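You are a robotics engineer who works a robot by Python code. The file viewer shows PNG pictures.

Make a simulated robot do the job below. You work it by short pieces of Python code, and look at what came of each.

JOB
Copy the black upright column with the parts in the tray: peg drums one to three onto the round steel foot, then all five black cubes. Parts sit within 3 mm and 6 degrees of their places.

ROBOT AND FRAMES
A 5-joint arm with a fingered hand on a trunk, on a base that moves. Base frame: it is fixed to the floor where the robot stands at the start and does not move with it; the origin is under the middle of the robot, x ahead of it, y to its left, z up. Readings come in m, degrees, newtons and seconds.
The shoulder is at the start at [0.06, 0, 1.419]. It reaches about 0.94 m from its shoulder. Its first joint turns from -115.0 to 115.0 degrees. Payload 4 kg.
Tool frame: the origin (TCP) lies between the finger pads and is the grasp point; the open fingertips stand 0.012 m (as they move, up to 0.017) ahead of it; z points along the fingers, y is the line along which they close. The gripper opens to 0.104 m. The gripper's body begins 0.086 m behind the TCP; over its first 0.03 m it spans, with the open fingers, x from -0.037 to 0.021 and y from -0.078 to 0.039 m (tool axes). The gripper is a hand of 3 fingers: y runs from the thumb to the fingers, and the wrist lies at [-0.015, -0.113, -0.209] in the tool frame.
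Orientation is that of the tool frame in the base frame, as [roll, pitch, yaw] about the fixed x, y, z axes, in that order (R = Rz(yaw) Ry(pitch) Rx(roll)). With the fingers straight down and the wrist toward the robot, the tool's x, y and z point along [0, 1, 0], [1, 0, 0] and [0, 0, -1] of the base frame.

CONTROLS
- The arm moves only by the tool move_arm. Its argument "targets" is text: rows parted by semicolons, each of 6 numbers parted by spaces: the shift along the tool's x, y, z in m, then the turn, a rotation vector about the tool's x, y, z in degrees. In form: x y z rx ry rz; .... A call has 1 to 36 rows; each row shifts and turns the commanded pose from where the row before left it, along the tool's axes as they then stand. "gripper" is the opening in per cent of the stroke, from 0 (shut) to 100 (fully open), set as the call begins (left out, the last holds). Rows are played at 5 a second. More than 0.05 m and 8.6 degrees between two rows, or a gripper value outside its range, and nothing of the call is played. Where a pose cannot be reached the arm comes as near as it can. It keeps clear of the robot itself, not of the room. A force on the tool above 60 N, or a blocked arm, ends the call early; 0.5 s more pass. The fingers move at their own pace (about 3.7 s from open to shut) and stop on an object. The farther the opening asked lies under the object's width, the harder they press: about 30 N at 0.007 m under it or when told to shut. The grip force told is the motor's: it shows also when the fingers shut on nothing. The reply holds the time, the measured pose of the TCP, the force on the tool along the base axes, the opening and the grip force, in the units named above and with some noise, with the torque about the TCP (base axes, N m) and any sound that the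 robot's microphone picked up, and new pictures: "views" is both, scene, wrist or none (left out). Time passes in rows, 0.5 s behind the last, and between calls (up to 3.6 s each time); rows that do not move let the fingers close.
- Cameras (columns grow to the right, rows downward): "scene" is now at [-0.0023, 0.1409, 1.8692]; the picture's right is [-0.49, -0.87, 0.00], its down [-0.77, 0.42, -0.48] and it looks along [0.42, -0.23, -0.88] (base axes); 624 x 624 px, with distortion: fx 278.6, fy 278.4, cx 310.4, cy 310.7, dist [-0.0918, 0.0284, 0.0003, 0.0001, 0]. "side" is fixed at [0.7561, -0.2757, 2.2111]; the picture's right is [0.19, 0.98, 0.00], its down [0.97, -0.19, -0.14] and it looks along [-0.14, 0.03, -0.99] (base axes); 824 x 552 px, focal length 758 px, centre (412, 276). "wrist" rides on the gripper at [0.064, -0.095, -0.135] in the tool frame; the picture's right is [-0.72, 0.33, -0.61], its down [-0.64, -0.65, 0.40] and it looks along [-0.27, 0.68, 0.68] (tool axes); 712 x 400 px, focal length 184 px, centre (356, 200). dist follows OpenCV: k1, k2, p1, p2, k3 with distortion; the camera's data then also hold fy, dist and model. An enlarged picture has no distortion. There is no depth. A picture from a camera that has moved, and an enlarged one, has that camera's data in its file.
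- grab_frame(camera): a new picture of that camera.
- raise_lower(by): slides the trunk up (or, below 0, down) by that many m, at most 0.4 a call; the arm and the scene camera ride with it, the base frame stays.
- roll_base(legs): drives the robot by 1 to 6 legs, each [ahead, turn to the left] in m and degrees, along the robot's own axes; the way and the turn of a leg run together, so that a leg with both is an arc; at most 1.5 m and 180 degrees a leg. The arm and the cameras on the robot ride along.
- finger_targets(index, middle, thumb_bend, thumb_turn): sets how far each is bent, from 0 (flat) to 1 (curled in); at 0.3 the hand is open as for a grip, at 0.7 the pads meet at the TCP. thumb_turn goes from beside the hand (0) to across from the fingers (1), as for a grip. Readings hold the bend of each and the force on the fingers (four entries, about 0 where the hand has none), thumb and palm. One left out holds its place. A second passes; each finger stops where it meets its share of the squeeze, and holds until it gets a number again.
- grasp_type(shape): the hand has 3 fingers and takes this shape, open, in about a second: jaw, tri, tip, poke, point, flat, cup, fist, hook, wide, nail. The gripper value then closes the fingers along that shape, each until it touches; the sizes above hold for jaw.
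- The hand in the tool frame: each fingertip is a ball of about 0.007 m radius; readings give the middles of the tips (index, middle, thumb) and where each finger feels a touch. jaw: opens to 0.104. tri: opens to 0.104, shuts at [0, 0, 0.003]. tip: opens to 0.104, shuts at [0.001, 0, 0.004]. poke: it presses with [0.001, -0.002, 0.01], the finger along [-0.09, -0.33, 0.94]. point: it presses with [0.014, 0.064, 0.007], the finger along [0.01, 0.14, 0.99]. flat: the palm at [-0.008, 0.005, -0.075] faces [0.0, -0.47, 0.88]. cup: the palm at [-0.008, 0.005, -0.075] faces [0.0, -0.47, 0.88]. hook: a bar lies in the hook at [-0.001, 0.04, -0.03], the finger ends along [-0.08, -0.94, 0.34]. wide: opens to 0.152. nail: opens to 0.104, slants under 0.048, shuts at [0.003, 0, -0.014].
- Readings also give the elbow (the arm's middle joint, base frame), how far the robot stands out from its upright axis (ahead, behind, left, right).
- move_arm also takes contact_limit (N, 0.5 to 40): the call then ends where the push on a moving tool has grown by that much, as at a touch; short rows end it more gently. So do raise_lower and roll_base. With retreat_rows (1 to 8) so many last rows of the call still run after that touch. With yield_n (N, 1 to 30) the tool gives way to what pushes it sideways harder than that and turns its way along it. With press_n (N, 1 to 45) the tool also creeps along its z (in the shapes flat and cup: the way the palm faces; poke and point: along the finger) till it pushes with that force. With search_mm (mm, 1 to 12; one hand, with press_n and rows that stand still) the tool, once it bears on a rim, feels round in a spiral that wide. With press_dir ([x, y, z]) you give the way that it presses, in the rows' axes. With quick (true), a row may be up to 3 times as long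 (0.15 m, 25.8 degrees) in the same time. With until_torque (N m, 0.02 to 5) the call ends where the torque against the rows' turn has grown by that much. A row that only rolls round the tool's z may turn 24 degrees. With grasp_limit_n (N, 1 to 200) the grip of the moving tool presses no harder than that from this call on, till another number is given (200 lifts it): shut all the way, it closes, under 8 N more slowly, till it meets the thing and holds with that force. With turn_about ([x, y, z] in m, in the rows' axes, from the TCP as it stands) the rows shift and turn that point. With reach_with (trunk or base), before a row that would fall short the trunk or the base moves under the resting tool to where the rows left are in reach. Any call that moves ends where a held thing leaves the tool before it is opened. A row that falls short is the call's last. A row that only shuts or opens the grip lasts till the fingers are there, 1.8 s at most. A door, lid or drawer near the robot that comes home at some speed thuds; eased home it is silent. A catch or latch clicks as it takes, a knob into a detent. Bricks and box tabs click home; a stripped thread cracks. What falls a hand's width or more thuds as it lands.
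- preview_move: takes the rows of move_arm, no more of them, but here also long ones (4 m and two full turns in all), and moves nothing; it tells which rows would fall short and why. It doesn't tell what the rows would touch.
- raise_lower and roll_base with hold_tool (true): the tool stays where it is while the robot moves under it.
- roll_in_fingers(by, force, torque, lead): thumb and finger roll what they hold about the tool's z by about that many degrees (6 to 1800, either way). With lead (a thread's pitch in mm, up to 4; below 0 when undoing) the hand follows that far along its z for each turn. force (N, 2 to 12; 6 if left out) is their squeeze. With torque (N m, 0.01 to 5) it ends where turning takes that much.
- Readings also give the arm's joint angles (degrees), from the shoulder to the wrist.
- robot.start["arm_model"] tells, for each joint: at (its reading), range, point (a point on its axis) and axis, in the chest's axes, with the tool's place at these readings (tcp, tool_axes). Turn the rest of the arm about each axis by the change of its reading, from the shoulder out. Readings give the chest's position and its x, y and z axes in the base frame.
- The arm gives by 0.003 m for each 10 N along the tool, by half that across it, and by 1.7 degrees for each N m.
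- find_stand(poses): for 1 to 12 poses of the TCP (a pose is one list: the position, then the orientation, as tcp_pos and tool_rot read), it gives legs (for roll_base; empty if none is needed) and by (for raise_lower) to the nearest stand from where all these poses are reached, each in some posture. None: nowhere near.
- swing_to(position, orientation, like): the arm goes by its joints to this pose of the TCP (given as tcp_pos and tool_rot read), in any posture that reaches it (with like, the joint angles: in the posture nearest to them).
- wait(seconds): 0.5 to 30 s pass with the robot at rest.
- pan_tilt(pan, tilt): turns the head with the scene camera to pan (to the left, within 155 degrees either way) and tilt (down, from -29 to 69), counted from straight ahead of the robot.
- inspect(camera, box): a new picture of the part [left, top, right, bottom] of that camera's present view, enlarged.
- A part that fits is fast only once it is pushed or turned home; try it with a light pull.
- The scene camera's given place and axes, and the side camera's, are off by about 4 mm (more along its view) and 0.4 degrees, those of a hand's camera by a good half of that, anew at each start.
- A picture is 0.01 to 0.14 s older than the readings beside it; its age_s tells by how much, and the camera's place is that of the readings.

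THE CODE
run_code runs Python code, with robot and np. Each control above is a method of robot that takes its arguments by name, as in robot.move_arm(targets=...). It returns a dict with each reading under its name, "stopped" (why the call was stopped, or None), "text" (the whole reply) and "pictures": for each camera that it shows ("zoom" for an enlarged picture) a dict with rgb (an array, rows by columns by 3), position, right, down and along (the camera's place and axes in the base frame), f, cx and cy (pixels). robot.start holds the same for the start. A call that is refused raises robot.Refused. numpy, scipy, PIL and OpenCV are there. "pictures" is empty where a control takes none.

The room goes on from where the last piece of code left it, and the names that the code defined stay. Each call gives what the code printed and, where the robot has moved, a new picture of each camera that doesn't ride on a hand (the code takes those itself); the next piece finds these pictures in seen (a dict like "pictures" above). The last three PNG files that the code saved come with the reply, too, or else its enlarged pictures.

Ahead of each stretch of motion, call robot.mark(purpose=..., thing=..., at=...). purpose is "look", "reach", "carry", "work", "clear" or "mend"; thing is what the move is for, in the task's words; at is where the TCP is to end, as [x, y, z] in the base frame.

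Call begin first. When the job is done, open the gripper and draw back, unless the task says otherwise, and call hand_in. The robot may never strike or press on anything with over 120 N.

Request:
begin()

```text
The code runs in /workdir/runs/start0.
t: 0.0
tcp_pos: [0.344, 0.0234, 0.9567]
tool_rot: [151.8, -2.2, 90.5]
ft_force: [0.1, -0.7, 0.1]
wrist_torque: [0.01, 0.01, 0.02]
opening: 0.1035
finger_force: 0.2
shape: jaw
bend: [0.3, 0.3, 0.3, 0.97]
finger forces: [0.1, 0.0, 0.1, 0.0, 0.0, 0.1]
fingertips: [[0.0057, 0.0577, 0.0035], [-0.0107, 0.0593, 0.0039], [0.0006, -0.0592, 0.0013]]
joint angles: [-1.5, 96.6, 0.0, 133.3, 0.0, -115.2, 2.4]
elbow: [0.3944, 0.0073, 1.3413]
trunk travel left (down, up): [-0.932, 0.058]
robot x, y, heading: [-0.0019, 0.004, -0.0]
stands out: [0.464, 0.286, 0.326, 0.326]
chest position: [-0.0003, -0.0009, 1.4179]
chest axes: [[1.0, 0.0, 0.0], [0.0, 1.0, -0.0001], [0.0, 0.0001, 1.0]]
head pan, tilt: [-29.0, 61.1]
at 0 s; pictures: scene, side
```

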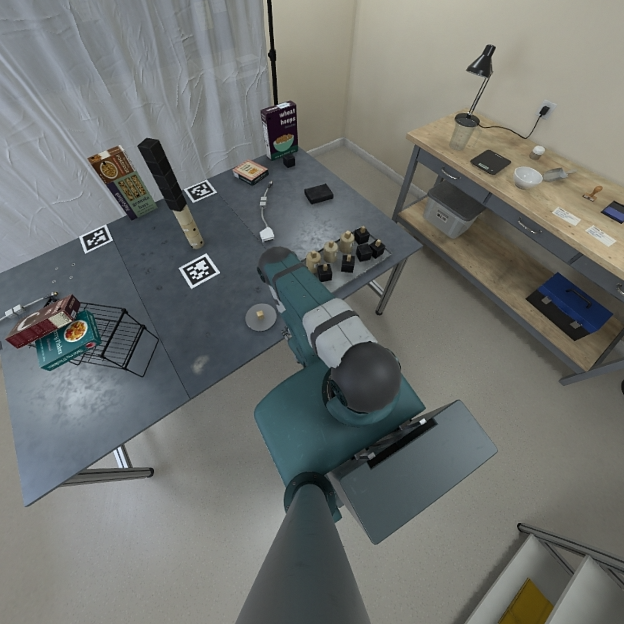

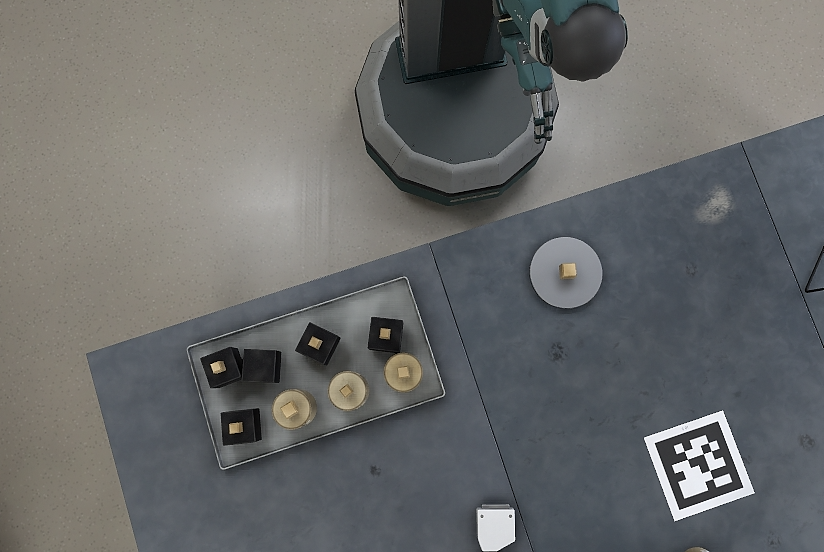

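```python
from PIL import Image
import json
print({k:(v if k not in('pictures','text') else None) for k,v in robot.start.items()})
for k,p in robot.start['pictures'].items():
    print(k,{a:b for a,b in p.items() if a!='rgb'})
def save(p,name):
    Image.fromarray(np.asarray(p['rgb']).astype(np.uint8)).save(name)
z1=robot.inspect(camera='side',box=[180,270,460,480])['pictures']['zoom']; save(z1,'z1.png')
z2=robot.inspect(camera='scene',box=[110,125,250,265])['pictures']['zoom']; save(z2,'z2.png')
z3=robot.inspect(camera='scene',box=[295,205,400,310])['pictures']['zoom']; save(z3,'z3.png')
for p in (z1,z2,z3): print(p['rgb'].shape,{a:b for a,b in p.items() if a!='rgb'})
```

```text
{'stopped': None, 'text': None, 't': 0.0, 'tcp_pos': [0.344, 0.0234, 0.9567], 'tool_rot': [151.8, -2.2, 90.5], 'ft_force': [0.1, -0.7, 0.1], 'wrist_torque': [0.01, 0.01, 0.02], 'opening': 0.1035, 'finger_force': 0.2, 'shape': 'jaw', 'bend': [0.3, 0.3, 0.3, 0.97], 'finger forces': [0.1, 0.0, 0.1, 0.0, 0.0, 0.1], 'fingertips': [[0.0057, 0.0577, 0.0035], [-0.0107, 0.0593, 0.0039], [0.0006, -0.0592, 0.0013]], 'joint angles': [-1.5, 96.6, 0.0, 133.3, 0.0, -115.2, 2.4], 'elbow': [0.3944, 0.0073, 1.3413], 'trunk travel left (down, up)': [-0.932, 0.058], 'robot x, y, heading': [-0.0019, 0.004, -0.0], 'stands out': [0.464, 0.286, 0.326, 0.326], 'chest position': [-0.0003, -0.0009, 1.4179], 'chest axes': [[1.0, 0.0, 0.0], [0.0, 1.0, -0.0001], [0.0, 0.0001, 1.0]], 'head pan, tilt': [-29.0, 61.1], 'pictures': None, 'arm_model': {'at': [-1.46, 96.59, 0.0, 133.31, 0.0, -115.17, 2.4], 'range': [[-112.0, 112.0], [-18.0, 155.0], [0.0, 0.0], [2.0, 147.0], [0.0, 0.0], [-115.0, 115.0], [-172.0, 172.0]], 'point': [[0.06, -0.0001, -0.0999], [0.06, -0.0001, 0.0001], [0.1611, 0.0025, -0.0116], [0.3927, 0.0084, -0.076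], [0.33, 0.0068, -0.1777], [0.1456, 0.0021, -0.333], [0.2092, 0.0037, -0.3623]], 'axis': [[0.0, 0.0001, -1.0], [-0.0254, 0.9997, 0.0001], [0.0, 0.0, 0.0], [-0.0254, 0.9997, 0.0001], [0.0, 0.0, 0.0], [-0.0254, 0.9997, 0.0001], [0.908, 0.0231, -0.4183]], 'slides': [False, False, False, False, False, False, False], 'tcp': [0.3444, 0.0237, -0.4629], 'tool_axes': [[-0.0079, 0.9992, 0.0381], [0.881, -0.011, 0.473], [0.4731, 0.0373, -0.8802]]}}
scene {'position': array([-0.0023,  0.1409,  1.8692]), 'right': array([-4.856e-01, -8.742e-01,  1.000e-04]), 'down': array([-0.7652,  0.425 , -0.4836]), 'along': array([ 0.4227, -0.2349, -0.8753]), 'f': 278.6, 'cx': 310.4, 'cy': 310.7, 'fy': 278.4, 'dist': array([-0.0918,  0.0284,  0.0003,  0.0001,  0.    ]), 'model': 'radial', 'age_s': 0.032}
wrist {'position': array([0.1968, 0.0847, 1.0341]), 'right': array([ 5.00e-04, -7.46e-01,  6.66e-01]), 'down': array([-0.3793, -0.6164, -0.6901]), 'along': array([ 0.9253, -0.2523, -0.2832]), 'f': 184.5, 'cx': 356.0, 'cy': 200.0, 'age_s': 0.022}
side {'position': array([ 0.7561, -0.2757,  2.2111]), 'right': array([0.1892, 0.9819, 0.    ]), 'down': array([ 0.9722, -0.1873, -0.1403]), 'along': array([-0.1378,  0.0265, -0.9901]), 'f': 758.3, 'cx': 412.0, 'cy': 276.0, 'age_s': 0.063}
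(552, 824, 3) {'position': array([ 0.7561, -0.2757,  2.2111]), 'right': array([0.1892, 0.9819, 0.    ]), 'down': array([ 0.9722, -0.1873, -0.1403]), 'along': array([-0.1378,  0.0265, -0.9901]), 'f': 1993.3, 'cx': 653.8, 'cy': 15.8, 'age_s': 0.063}
(624, 624, 3) {'position': array([-0.0023,  0.1409,  1.8692]), 'right': array([-4.856e-01, -8.742e-01,  1.000e-04]), 'down': array([-0.7652,  0.425 , -0.4836]), 'along': array([ 0.4227, -0.2349, -0.8753]), 'f': 1128.7, 'cx': 870.4, 'cy': 808.9, 'age_s': 0.032}
(624, 624, 3) {'position': array([-0.0023,  0.1409,  1.8692]), 'right': array([-4.856e-01, -8.742e-01,  1.000e-04]), 'down': array([-0.7652,  0.425 , -0.4836]), 'along': array([ 0.4227, -0.2349, -0.8753]), 'f': 1617.5, 'cx': 91.3, 'cy': 628.0, 'age_s': 0.032}
at 0 s; pictures: z1.png, z2.png, z3.png
```

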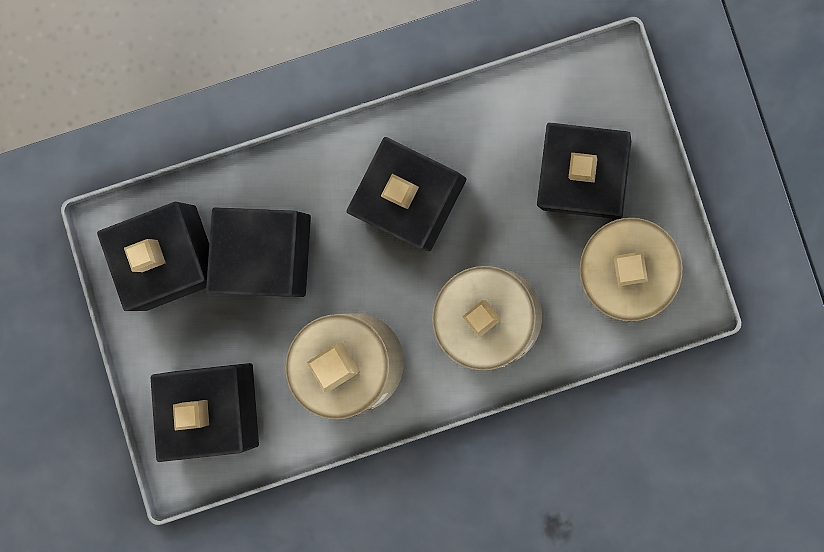

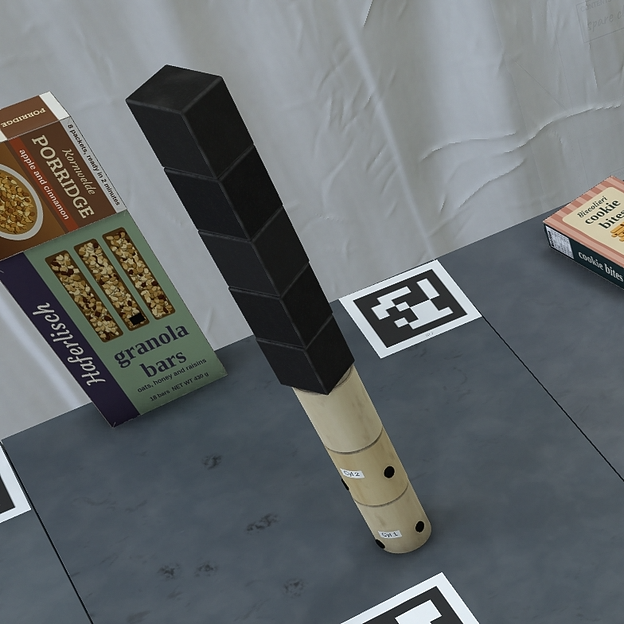

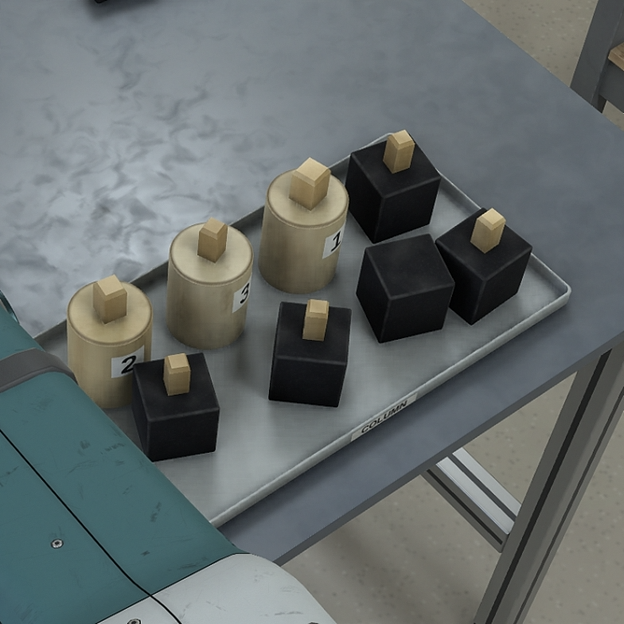

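```python
def insp(cam,box,name=None):
    p=robot.inspect(camera=cam,box=[float(b) for b in box])['pictures']['zoom']
    if name: save(p,name)
    return p
zf_side=insp('side',[500,226,638,318],'z1.png')
zf_scene=insp('scene',[230,285,292,347],'z2.png')
zm=insp('scene',[160,190,225,255],'z3.png')
for p in (zf_side,zf_scene,zm): print(p['rgb'].shape,p['f'],p['cx'],p['cy'])
```

```text
(552, 824, 3) 4527.8 -525.4 299.9
(624, 624, 3) 2770.0 806.8 259.0
(624, 624, 3) 2474.4 1391.9 1121.7
at 0 s; pictures: z1.png, z2.png, z3.png
```

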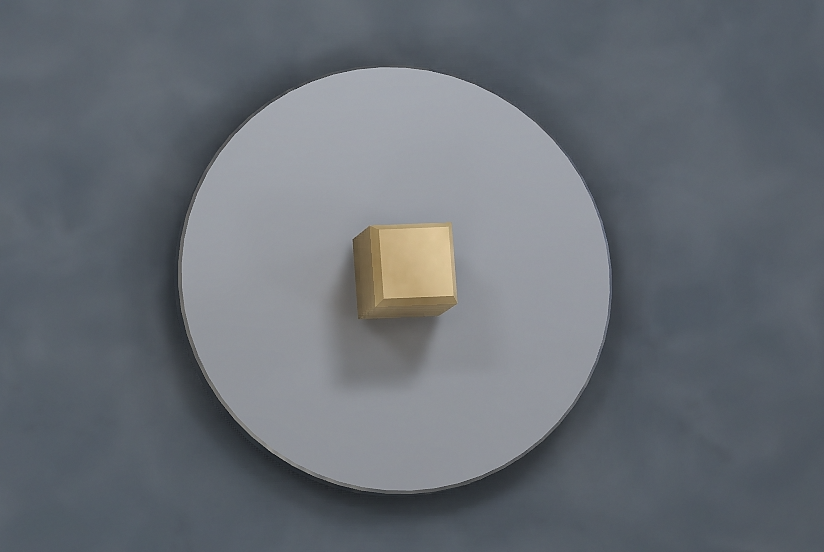

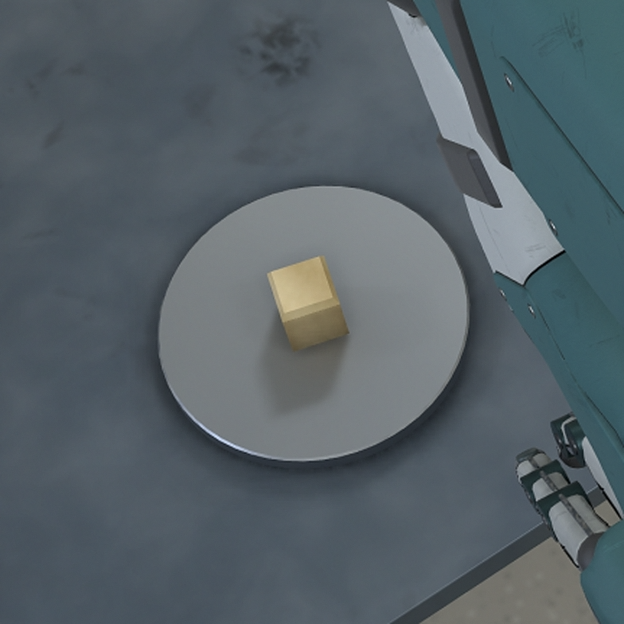

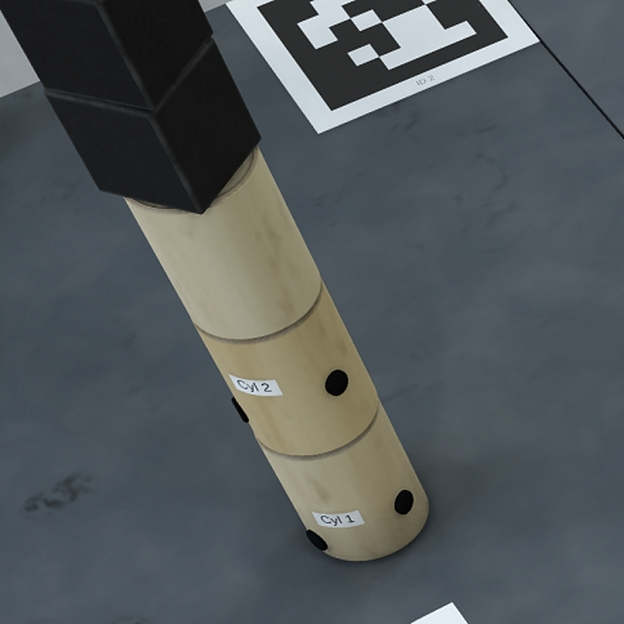

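```python
zm2=insp('scene',[125,130,210,215],'z1.png')
za=insp('scene',[335,220,392,277],'z2.png')
zb=insp('scene',[300,232,357,289],'z3.png')
```

```text
at 0 s; pictures: z1.png, z2.png, z3.png
```

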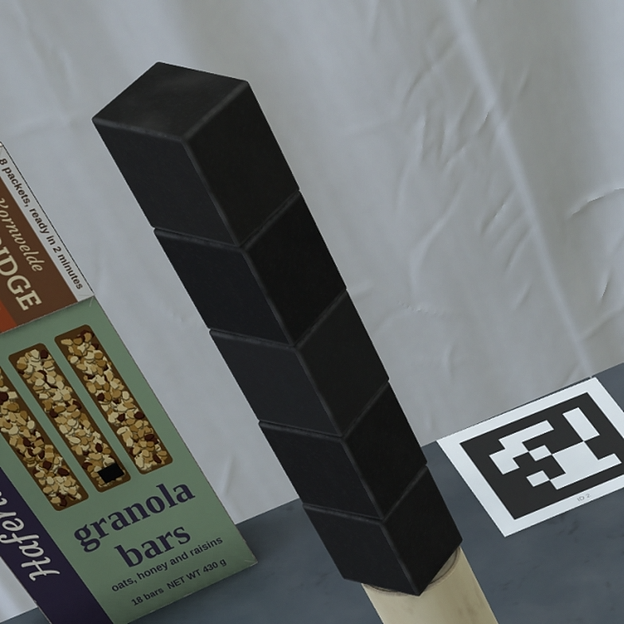

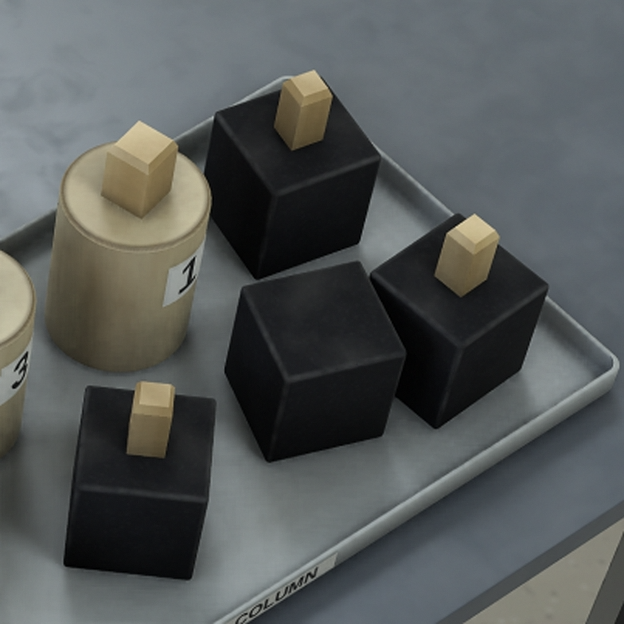

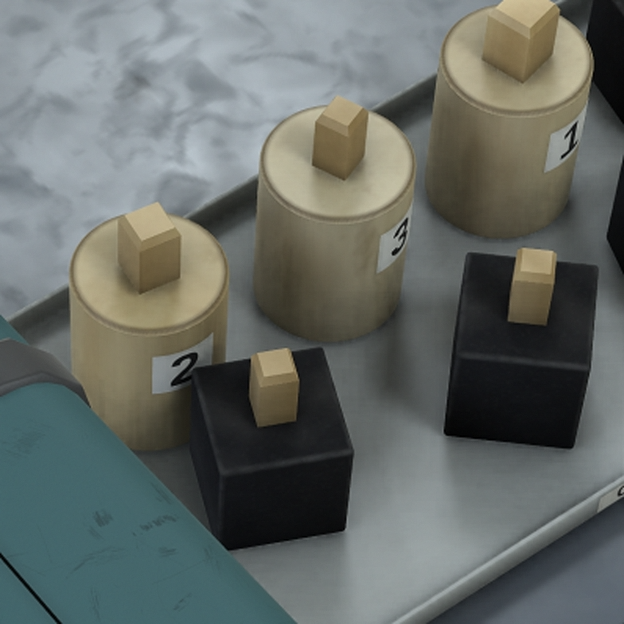

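```python
import cv2
from scipy.spatial.transform import Rotation as Rot
from scipy.optimize import least_squares
def camR(p):
    R=np.array([p['right'],p['down'],p['along']],float).T
    u,s,vt=np.linalg.svd(R); return u@vt
def ray(p,uv):
    d=np.array([(uv[0]-p['cx'])/p['f'],(uv[1]-p['cy'])/p.get('fy',p['f']),1.0])
    if 'dist' in p and p['dist'] is not None:
        K=np.array([[p['f'],0,p['cx']],[0,p['fy'],p['cy']],[0,0,1]])
        q=cv2.undistortPoints(np.array([[uv]],float),K,np.array(p['dist']))[0,0]; d=np.array([q[0],q[1],1])
    d=camR(p)@d
    return np.array(p['position'],float),d/np.linalg.norm(d)
def tri(*obs):
    A=np.zeros((3,3));b=np.zeros(3);rs=[]
    for p,uv in obs:
        o,d=ray(p,uv);M=np.eye(3)-np.outer(d,d);A+=M;b+=M@o;rs.append((o,M))
    x=np.linalg.solve(A,b)
    return x,[round(float(np.linalg.norm(M@(x-o))),4) for o,M in rs]
def onz(p,uv,z):
    o,d=ray(p,uv);return o+d*(z-o[2])/d[2]
np.set_printoptions(precision=4,suppress=True,linewidth=160)
print('foot peg top',tri((zf_side,(416,262)),(zf_scene,(302,283))))
print('foot plate',tri((zf_side,(396,278)),(zf_scene,(314,323))))
print('d1 peg',tri((z1,(330,368)),(z3,(311,169))))
print('d3 peg',tri((z1,(480,318)),(z3,(214,227))))
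print('d2 peg',tri((z1,(630,269)),(z3,(108,286))))
print('cA',tri((z1,(583,166)),(z3,(177,360))))
print('cB',tri((z1,(397,190)),(z3,(317,305))))
print('cC',tri((z1,(186,416)),(z3,(400,138))))
print('cD',tri((z1,(140,255)),(z3,(490,217))))
print('cE',tri((z1,(252,252)),(z3,(407,264))))
for uv in [(213,208),(297,211),(291,296),(206,292)]: print(onz(z1,uv,0.9))
print('table corner',tri((robot.start['pictures']['side'],(87,353)),(robot.start['pictures']['scene'],(422,245))))
save(robot.start['pictures']['wrist'],'z1.png')
zh=insp('side',[480,60,618,152],'z2.png')
zh2=insp('scene',[265,310,325,370],'z3.png')
```

```text
foot peg top (array([0.6053, 0.0539, 0.8098]), [0.0005, 0.0005])
foot plate (array([0.6051, 0.0547, 0.7733]), [0.0002, 0.0002])
d1 peg (array([ 0.761 , -0.4914,  0.8869]), [0.0012, 0.0012])
d3 peg (array([ 0.7475, -0.3897,  0.8847]), [0.0008, 0.0008])
d2 peg (array([ 0.7352, -0.286 ,  0.8842]), [0.0018, 0.0018])
cA (array([ 0.6605, -0.3052,  0.8623]), [0.0009, 0.0009])
cB (array([ 0.653 , -0.431 ,  0.8633]), [0.0014, 0.0014])
cC (array([ 0.7742, -0.5945,  0.8611]), [0.0016, 0.0016])
cD (array([ 0.6633, -0.6082,  0.8617]), [0.0014, 0.0014])
cE (array([ 0.6739, -0.5393,  0.8316]), [0.0019, 0.0019])
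[ 0.6439 -0.5483  0.9   ]
[ 0.6563 -0.4946  0.9   ]
[ 0.7099 -0.5075  0.9   ]
[ 0.6969 -0.5615  0.9   ]
table corner (array([ 0.5861, -0.8643,  0.7741]), [0.0031, 0.0031])
at 0 s; pictures: z1.png, z2.png, z3.png
```

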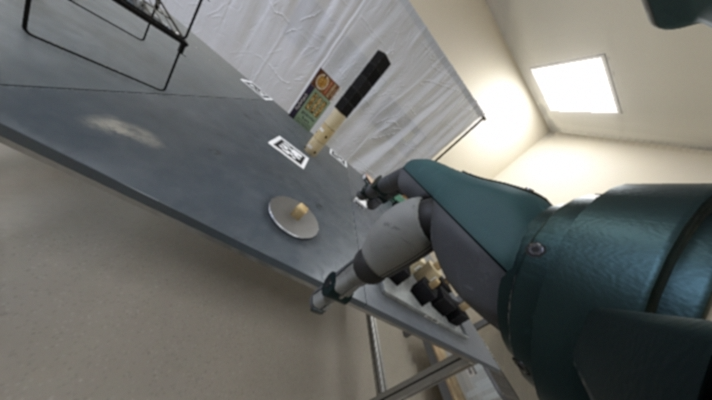

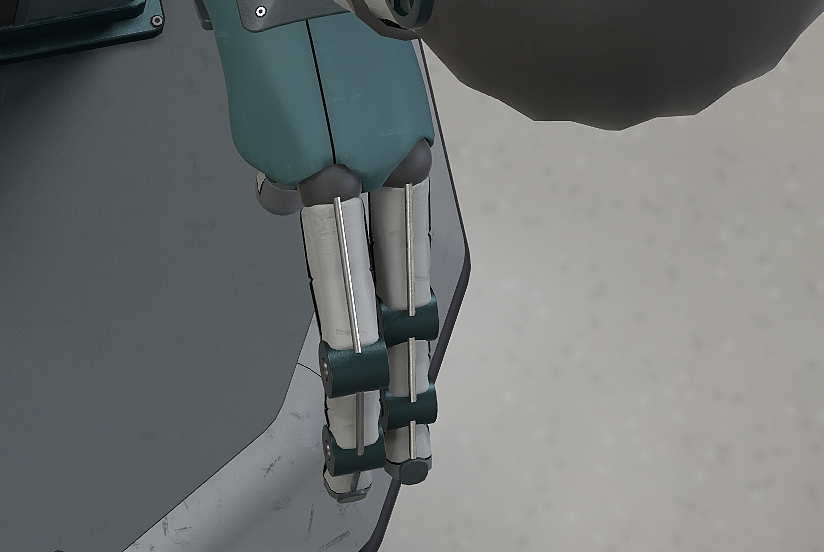

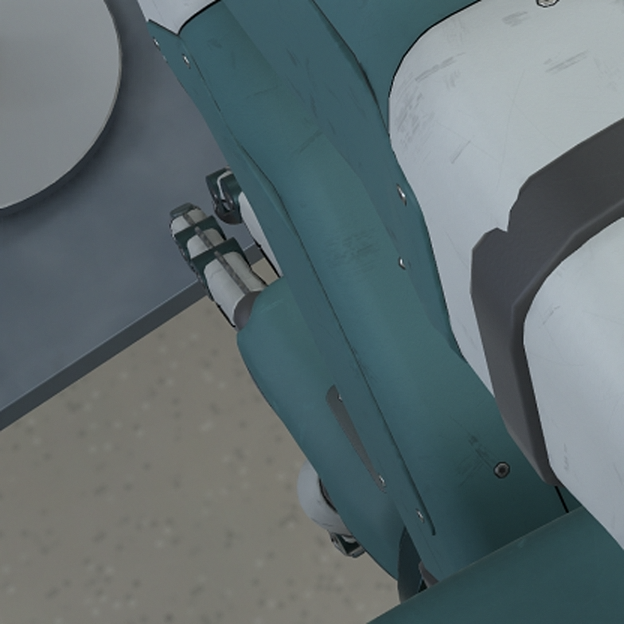

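```python
wf=insp('wrist',[235,183,354,250],'z1.png')
wt=insp('wrist',[235,115,354,182],'z2.png')
wc=insp('wrist',[235,40,450,161],'z3.png')
for p in (wf,wt,wc): print(p['rgb'].shape,{a:b for a,b in p.items() if a!='rgb'})
import inspect as _i
print([m for m in dir(robot) if not m.startswith('_')])
```

```text
(400, 712, 3) {'position': array([0.1968, 0.0847, 1.0341]), 'right': array([ 0.0005, -0.746 ,  0.666 ]), 'down': array([-0.3793, -0.6164, -0.6901]), 'along': array([ 0.9253, -0.2523, -0.2832]), 'f': 1101.6, 'cx': 723.2, 'cy': 101.5, 'age_s': 0.022}
(400, 712, 3) {'position': array([0.1968, 0.0847, 1.0341]), 'right': array([ 0.0005, -0.746 ,  0.666 ]), 'down': array([-0.3793, -0.6164, -0.6901]), 'along': array([ 0.9253, -0.2523, -0.2832]), 'f': 1101.6, 'cx': 723.2, 'cy': 507.5, 'age_s': 0.022}
(400, 712, 3) {'position': array([0.1968, 0.0847, 1.0341]), 'right': array([ 0.0005, -0.746 ,  0.666 ]), 'down': array([-0.3793, -0.6164, -0.6901]), 'along': array([ 0.9253, -0.2523, -0.2832]), 'f': 610.0, 'cx': 400.6, 'cy': 528.9, 'age_s': 0.022}
['Refused', 'start']
at 0 s; pictures: z1.png, z2.png, z3.png
```

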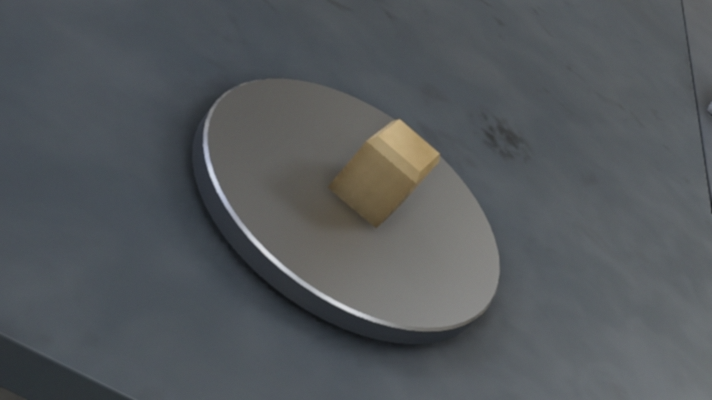

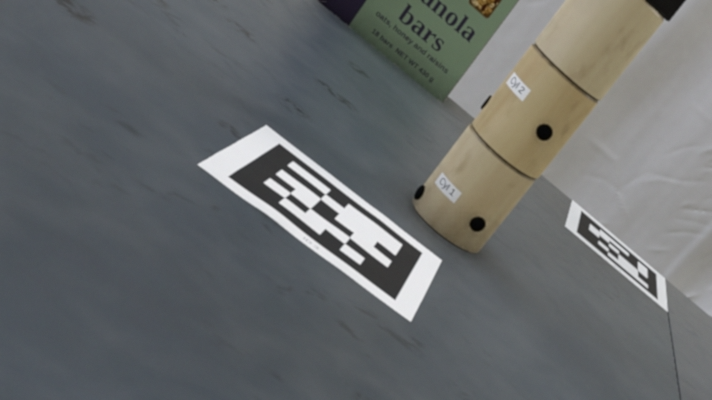

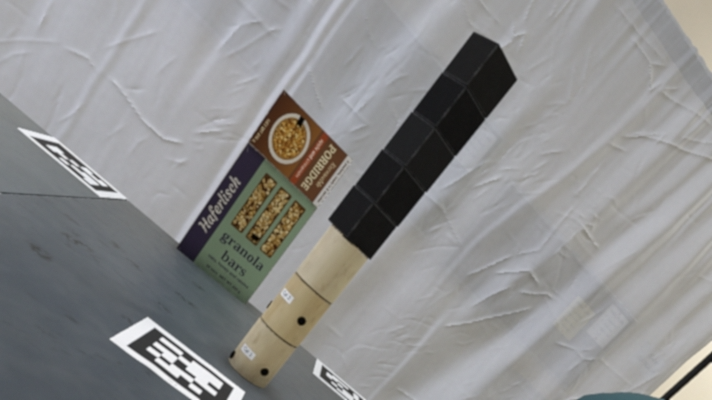

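```python
def proj(p,X):
    X=np.atleast_2d(X); q=(X-np.array(p['position']))@camR(p)
    x=q[:,0]/q[:,2];y=q[:,1]/q[:,2]
    if p.get('dist') is not None:
        k1,k2,p1,p2,k3=p['dist'];r2=x*x+y*y;f=1+k1*r2+k2*r2*r2+k3*r2**3
        x,y=x*f+2*p1*x*y+p2*(r2+2*x*x),y*f+p1*(r2+2*y*y)+2*p2*x*y
    return np.stack([p['cx']+p['f']*x,p['cy']+p.get('fy',p['f'])*y],1)
SZ={'side':(824,552),'scene':(624,624),'wrist':(712,400)}
def zoom_at(cam,full,X,k=6,name=None):
    u,v=proj(full,X)[0];W,H=SZ[cam];w,h=W/k,H/k
    l=min(max(u-w/2,0),W-w);t=min(max(v-h/2,0),H-h)
    p=insp(cam,[l,t,l+w,t+h],name);p['cam']=cam;return p
P0={'foot':(0.605,0.054,0.785),'d1':(0.761,-0.4914,0.84),'d2':(0.7352,-0.286,0.84),'d3':(0.7475,-0.3897,0.84),
'cA':(0.6605,-0.3052,0.82),'cB':(0.653,-0.431,0.82),'cC':(0.7742,-0.5945,0.82),'cD':(0.6633,-0.6082,0.82),'cE':(0.6739,-0.5393,0.81)}
S0=robot.start['pictures']
Z0={}
for n,X in P0.items():
    Z0[n]={'side':zoom_at('side',S0['side'],X,6),'scene':zoom_at('scene',S0['scene'],X,8)}
def crop(p,X,r,scale=2):
    u,v=proj(p,X)[0];im=Image.fromarray(p['rgb']).crop((int(u-r),int(v-r),int(u+r),int(v+r)));return im.resize((int(2*r*scale),)*2,Image.BICUBIC)
def mosaic(ims,nc,name):
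    w=max(i.size[0] for i in ims);h=max(i.size[1] for i in ims);nr=(len(ims)+nc-1)//nc
    M=Image.new('RGB',(w*nc,h*nr))
    for k,i in enumerate(ims):M.paste(i,((k%nc)*w,(k//nc)*h))
    M.save(name)
mosaic([crop(Z0[n]['side'],P0[n],160,1.5) for n in P0],3,'z1.png')
mosaic([crop(Z0[n]['scene'],P0[n],120,2) for n in P0],3,'z2.png')
```

```text
at 0 s; pictures: z1.png, z2.png
```

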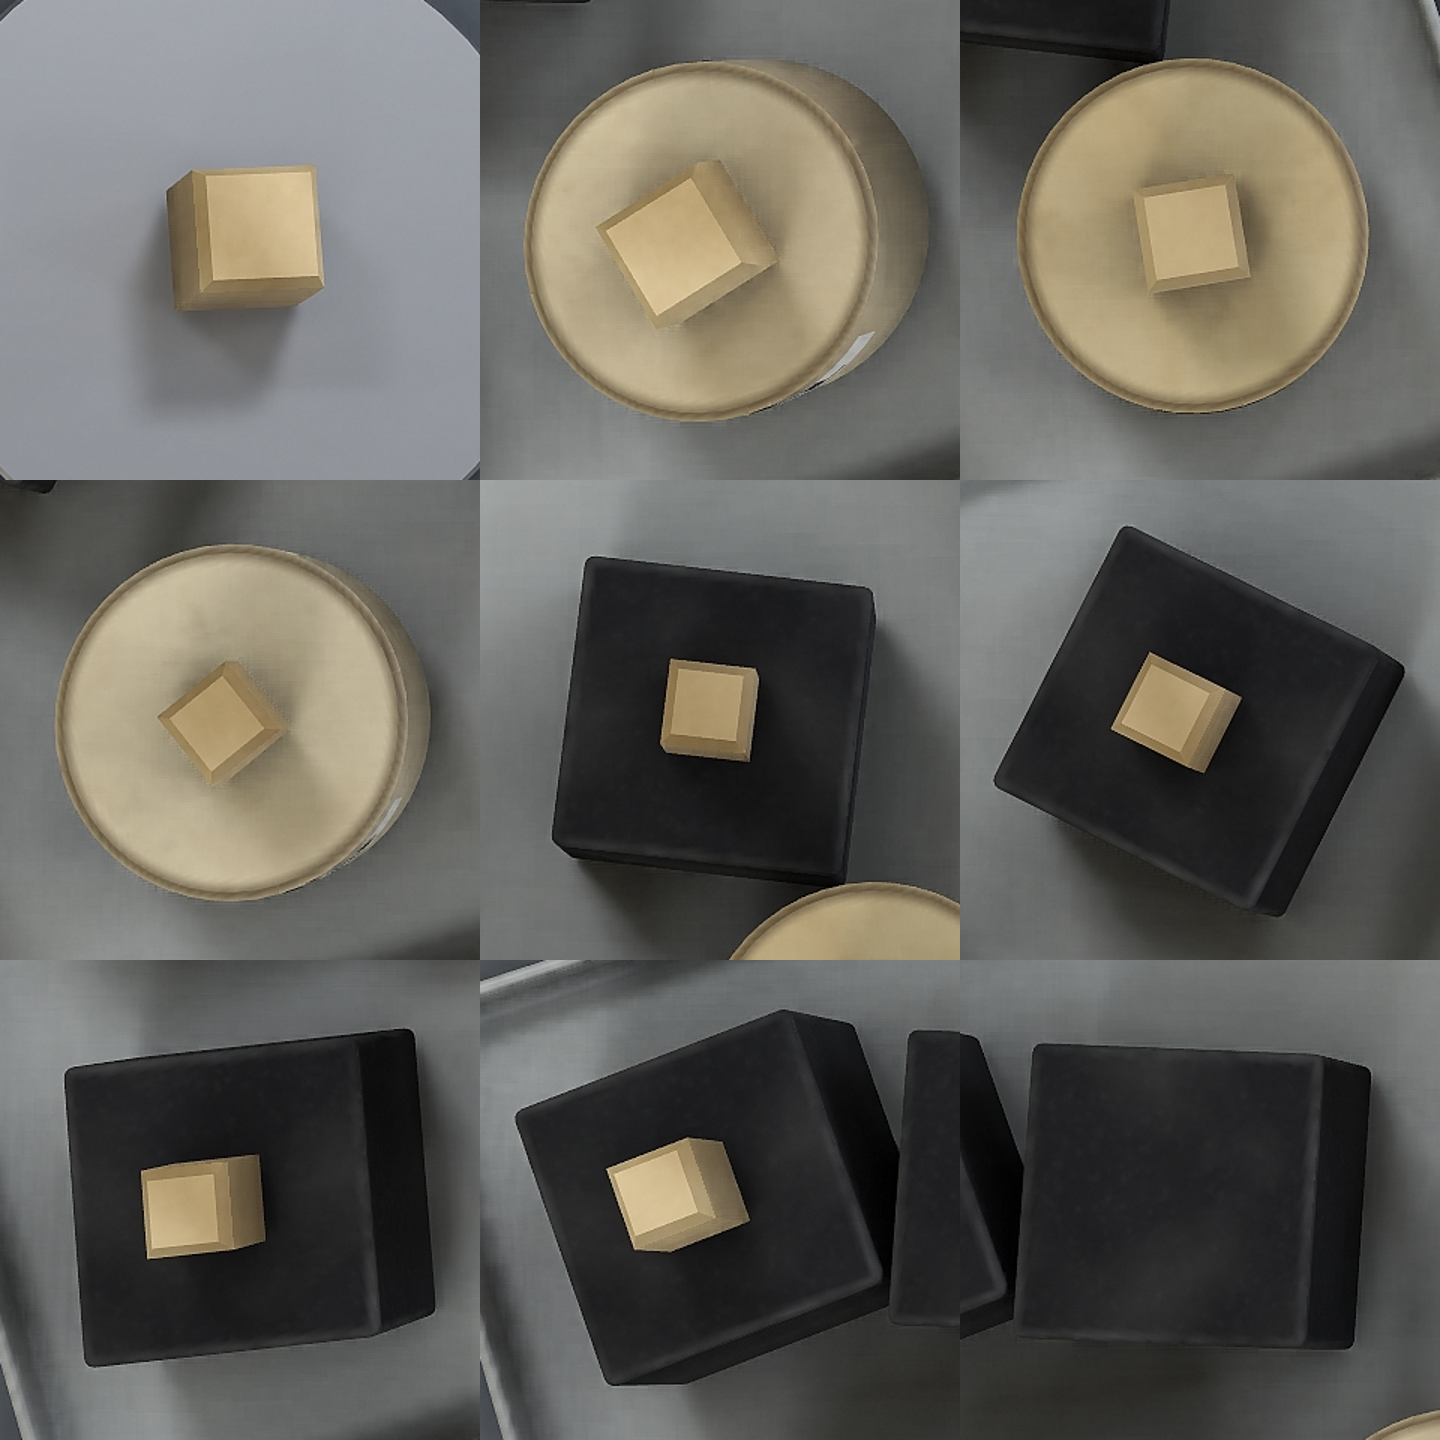

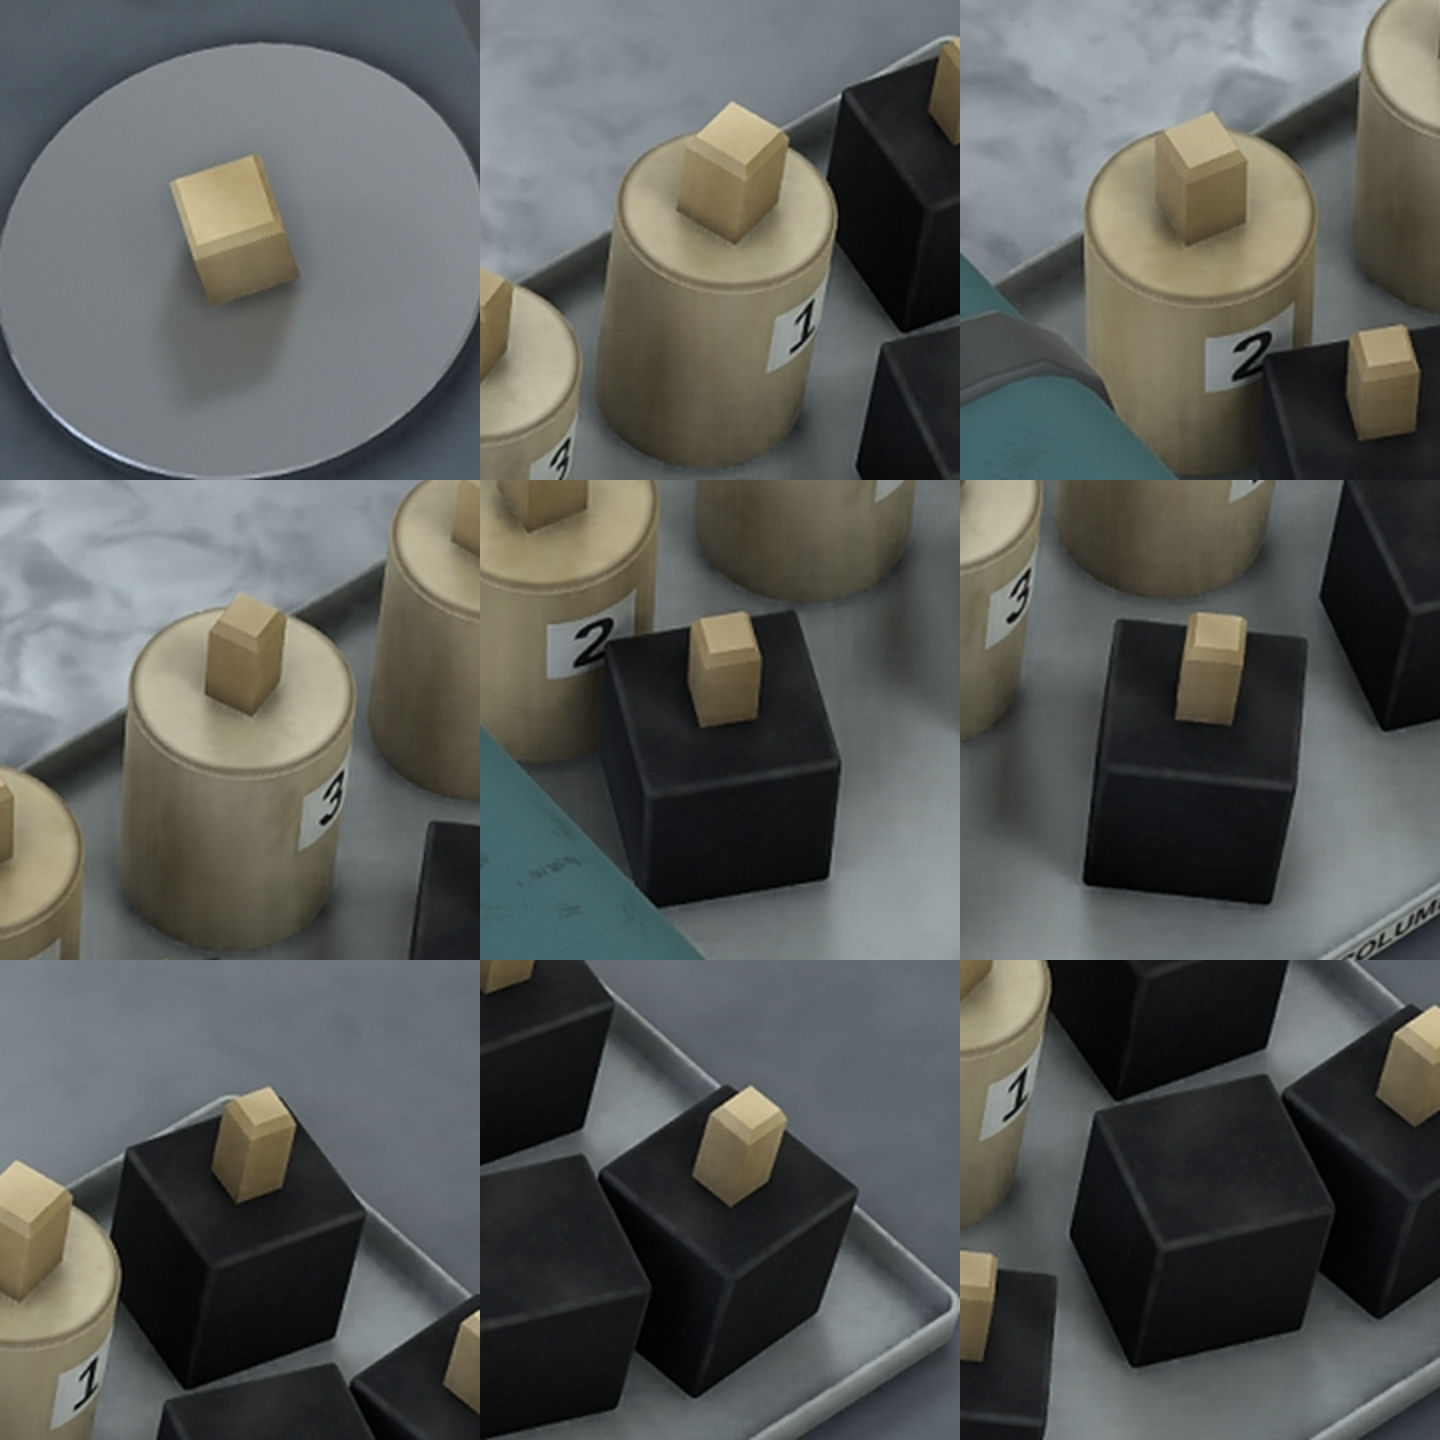

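```python
from scipy.ndimage import map_coordinates, gaussian_filter
from PIL import ImageDraw
def Rz(a): return Rot.from_euler('z',a,degrees=True).as_matrix()
def unit(v): v=np.asarray(v,float); return v/np.linalg.norm(v,axis=-1,keepdims=True)
SQ=np.array([[1,1],[-1,1],[-1,-1],[1,-1]],float)
SN=np.array([[0,1,0],[-1,0,0],[0,-1,0],[1,0,0]],float) # face i between corner i and i+1
def seg(a,b,n,m=0.15):
    t=np.linspace(m,1-m,n)[:,None];return a+(b-a)*t,np.tile(unit(b-a),(n,1))
def peg_edges(w,h,c,cv,z0,C,n=6,base=True):
    # returns points,tangents,visible (fixed length) ; object frame, origin at centre of the top face of the body
    r0=np.c_[SQ*w/2,np.full(4,z0)];r1=np.c_[SQ*w/2,np.full(4,z0+h-cv)];r2=np.c_[SQ*(w/2-c),np.full(4,z0+h)]
    fs=[SN[i]@unit(C-r1[i]) for i in range(4)];fc=[unit(SN[i]*cv+np.array([0,0,c]))@unit(C-r1[i]) for i in range(4)];ft=unit(C-r2[0])[2]
    P=[];T=[];V=[]
    def add(a,b,v,k=n):
        p,t=seg(a,b,k);P.append(p);T.append(t);V.append(np.full(k,bool(v)))
    for i in range(4):
        j=(i+1)%4
        add(r2[i],r2[j],(ft>0.1 and (fc[i]<0 or fc[i]>0.3)) or (ft<0 and fc[i]>0.2))
        add(r1[i],r1[j],fs[i]<0 and fc[i]>0.3)
        add(r0[i],r0[j],base and fs[i]>0.12 and ft>0.05)
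        add(r0[j],r1[j],(fs[i]>0)!=(fs[j]>0) and abs(ft)<0.95)
    return np.vstack(P),np.vstack(T),np.concatenate(V)
def cube_edges(s,H,rr,C,n=10):
    a=s/2-rr;top=np.c_[SQ*a,np.full(4,-rr)];bot=np.c_[SQ*a,np.full(4,-H+rr)];cen=np.array([0,0,-H/2])
    fs=[SN[i]@(C-cen)-s/2 for i in range(4)];ft=C[2];fb=-H-C[2]
    P=[];T=[];V=[]
    def add(a,b,v):
        p,t=seg(a,b,n,0.08);nn=unit(np.cross(t,p-C));nn*=np.sign(np.sum(nn*(p-cen),1))[:,None]
        P.append(p+rr*nn);T.append(t);V.append(np.full(n,bool(v)))
    for i in range(4):
        j=(i+1)%4
        add(top[i],top[j],(ft>0)!=(fs[i]>0));add(bot[i],bot[j],(fb>0)!=(fs[i]>0));add(top[j],bot[j],(fs[i]>0)!=(fs[j]>0) and abs(unit(C)[2])<0.985)
    return np.vstack(P),np.vstack(T),np.concatenate(V)
def drum_edges(D,H,rr,C,n=48):
    a=D/2-rr;th=np.arange(n)*2*np.pi/n;e=np.c_[np.cos(th),np.sin(th),0*th];t=np.c_[-np.sin(th),np.cos(th),0*th];cen=np.array([0,0,-H/2])
    P=[];T=[];V=[];fs=e@C-D/2
    for z,f in ((-rr,C[2]),(-H+rr,-H-C[2])):
        p=e*a+[0,0,z];nn=unit(np.cross(t,p-C));nn*=np.sign(np.sum(nn*(p-cen),1))[:,None]
        P.append(p+rr*nn);T.append(t);V.append((fs>0)!=(f>0))
    d=max(np.hypot(C[0],C[1]),D/2+1e-6);ph=np.arctan2(C[1],C[0]);al=np.arccos(D/2/d)
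    for sg in (1,-1):
        q=D/2*np.array([np.cos(ph+sg*al),np.sin(ph+sg*al),0]);p,tt=seg(q,q-[0,0,H],10,0.1)
        P.append(p);T.append(tt);V.append(np.full(10,abs(unit(C)[2])<0.97 and H>0.03))
    return np.vstack(P),np.vstack(T),np.concatenate(V)
DIM=dict(s=0.0585,D=0.0695,H=0.082,ph=0.028,c=0.0018,cv=0.004,wf=0.0255,w1=0.023,w2=0.020,w3=0.017,FD=0.136,FT=0.012,rr=0.0015,sh=0.0585,phf=0.028)
def model(n,C,D=None,parts='bp'):
    D=D or DIM;out=[]
    if n=='foot':
        if 'b' in parts: out.append(drum_edges(D['FD'],D['FT'],0.001,C))
        if 'p' in parts: out.append(peg_edges(D['wf'],D['phf'],D['c'],D['cv'],0,C))
    elif n[0]=='d':
        if 'b' in parts: out.append(drum_edges(D['D'],D['H'],D['rr'],C))
        if 'p' in parts: out.append(peg_edges(D['w'+n[1]],D['ph'],D['c'],D['cv'],0,C))
    else:
        if 'b' in parts: out.append(cube_edges(D['s'],D['sh'],D['rr'],C))
        if n!='cE' and 'p' in parts: out.append(peg_edges(D['w3'],D['ph'],D['c'],D['cv'],0,C))
    return [np.concatenate([o[k] for o in out]) for k in range(3)]
def world_edges(n,pos,R,p,D=None,parts='bp'):
    C=R.T@(np.array(p['position'])-pos);P,T,V=model(n,C,D,parts);return P@R.T+pos,T@R.T,V
def smooth(p):
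    if '_g' not in p: p['_g']=gaussian_filter(np.sqrt(np.asarray(p['rgb'],float)+10)*20,(0.8,0.8,0))
    return p['_g']
def search(p,P,T,V,rad,thr=2.0,img=None):
    g=smooth(img or p);uv=proj(p,P);t=unit(proj(p,P+1e-4*T)-uv);nn=np.c_[-t[:,1],t[:,0]]
    s=np.arange(-rad-1,rad+1.01,0.25);prof=0
    for k in (-2,-1,0,1,2):
        q=uv[:,None,:]+nn[:,None,:]*s[None,:,None]+k*t[:,None,:]-0.5
        prof=prof+np.stack([map_coordinates(g[...,c],[q[...,1],q[...,0]],order=1,mode='nearest') for c in range(3)],-1)/5
    gr=np.linalg.norm(prof[:,4:]-prof[:,:-4],axis=-1)/np.sqrt(3);ss=s[2:-2]
    sc=gr*np.exp(-0.5*(ss/(rad*1.0))**2)
    pk=np.zeros_like(gr,bool);pk[:,1:-1]=(gr[:,1:-1]>=gr[:,2:])&(gr[:,1:-1]>=gr[:,:-2])
    k=np.argmax(sc*pk,1);i=np.arange(len(k));k=np.clip(k,2,len(ss)-3)
    a,b,c=gr[i,k-2],gr[i,k],gr[i,k+2];off=ss[k]+0.5*np.clip(0.5*(a-c)/np.minimum(a-2*b+c,-1e-6),-1,1)
    H,W=g.shape[:2]
    ok=V&(b>thr)&pk[i,k]&(uv[:,0]>5)&(uv[:,0]<W-5)&(uv[:,1]>5)&(uv[:,1]<H-5)
    return uv+nn*off[:,None],nn,ok
def corr(p,d):
    q=dict(p);R=camR(p);R2=R@Rot.from_rotvec(np.radians(d[3:])).as_matrix()
    q['position']=np.array(p['position'])+R@np.array(d[:3]);q['right'],q['down'],q['along']=R2.T;return q
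def overlay(p,items,X=None,r=150,scale=2,D=None,pts=None,gain=1):
    a=np.asarray(p['rgb']); 
    if gain!=1: a=(255*(a/255.)**(1/gain)).astype(np.uint8)
    im=Image.fromarray(a)
    if X is not None:
        u,v=proj(p,X)[0];o=np.array([int(u-r),int(v-r)]);im=im.crop((o[0],o[1],o[0]+2*r,o[1]+2*r))
    else:o=np.zeros(2)
    im=im.resize((int(im.size[0]*scale),int(im.size[1]*scale)),Image.BICUBIC);d=ImageDraw.Draw(im)
    for n,pos,R in items:
        P,T,V=world_edges(n,np.array(pos),R,p,D)
        for u,v in (proj(p,P[V])-o)*scale: d.ellipse([u-1.5,v-1.5,u+0.5,v+0.5],fill=(255,0,0))
    if pts is not None:
        for u,v in (proj(p,pts)-o)*scale: d.ellipse([u-2.5,v-2.5,u+1.5,v+1.5],fill=(0,255,0))
    return im
# initial yaw from the mosaic (edge direction in the side picture)
def yaw_from(p,X,du,dv):
    uv=proj(p,X)[0];a=onz(p,uv,X[2]);b=onz(p,uv+np.array([du,dv])*0.3,X[2]);y=np.degrees(np.arctan2(*(b-a)[[1,0]]));return (y+45)%90-45
E={'foot':(106,-3),'d1':(87,-51),'d2':(83,-13),'d3':(52,-42),'cA':(283,32),'cB':(255,125),'cC':(345,-40),'cD':(268,-101),'cE':(285,11)}
TOP={'foot':(0.6053,0.0539,0.8098),'d1':(0.761,-0.4914,0.8869),'d2':(0.7352,-0.286,0.8842),'d3':(0.7475,-0.3897,0.8847),'cA':(0.6605,-0.3052,0.8623),'cB':(0.653,-0.431,0.8633),'cC':(0.7742,-0.5945,0.8611),'cD':(0.6633,-0.6082,0.8617),'cE':(0.6739,-0.5393,0.8316+0.029)}
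OB={n:np.array([TOP[n][0],TOP[n][1],TOP[n][2]-0.029,yaw_from(Z0[n]['side'],np.array(TOP[n]),*E[n])]) for n in E}
for n in OB: print(n,OB[n])
mosaic([overlay(Z0[n]['side'],[(n,OB[n][:3],Rz(OB[n][3]))],P0[n],160,1.5) for n in P0],3,'z1.png')
mosaic([overlay(Z0[n]['scene'],[(n,OB[n][:3],Rz(OB[n][3]))],P0[n],120,2) for n in P0],3,'z2.png')
```

```text
foot [ 0.6053  0.0539  0.7808 -9.2678]
d1 [ 0.761  -0.4914  0.8579 19.4323]
d2 [ 0.7352 -0.286   0.8552 -2.0712]
d3 [ 0.7475 -0.3897  0.8557 27.9773]
cA [  0.6605  -0.3052   0.8333 -17.3487]
cB [  0.653   -0.431    0.8343 -36.7677]
cC [ 0.7742 -0.5945  0.8321 -4.3859]
cD [ 0.6633 -0.6082  0.8327  9.869 ]
cE [  0.6739  -0.5393   0.8316 -13.0986]
at 0 s; pictures: z1.png, z2.png
```

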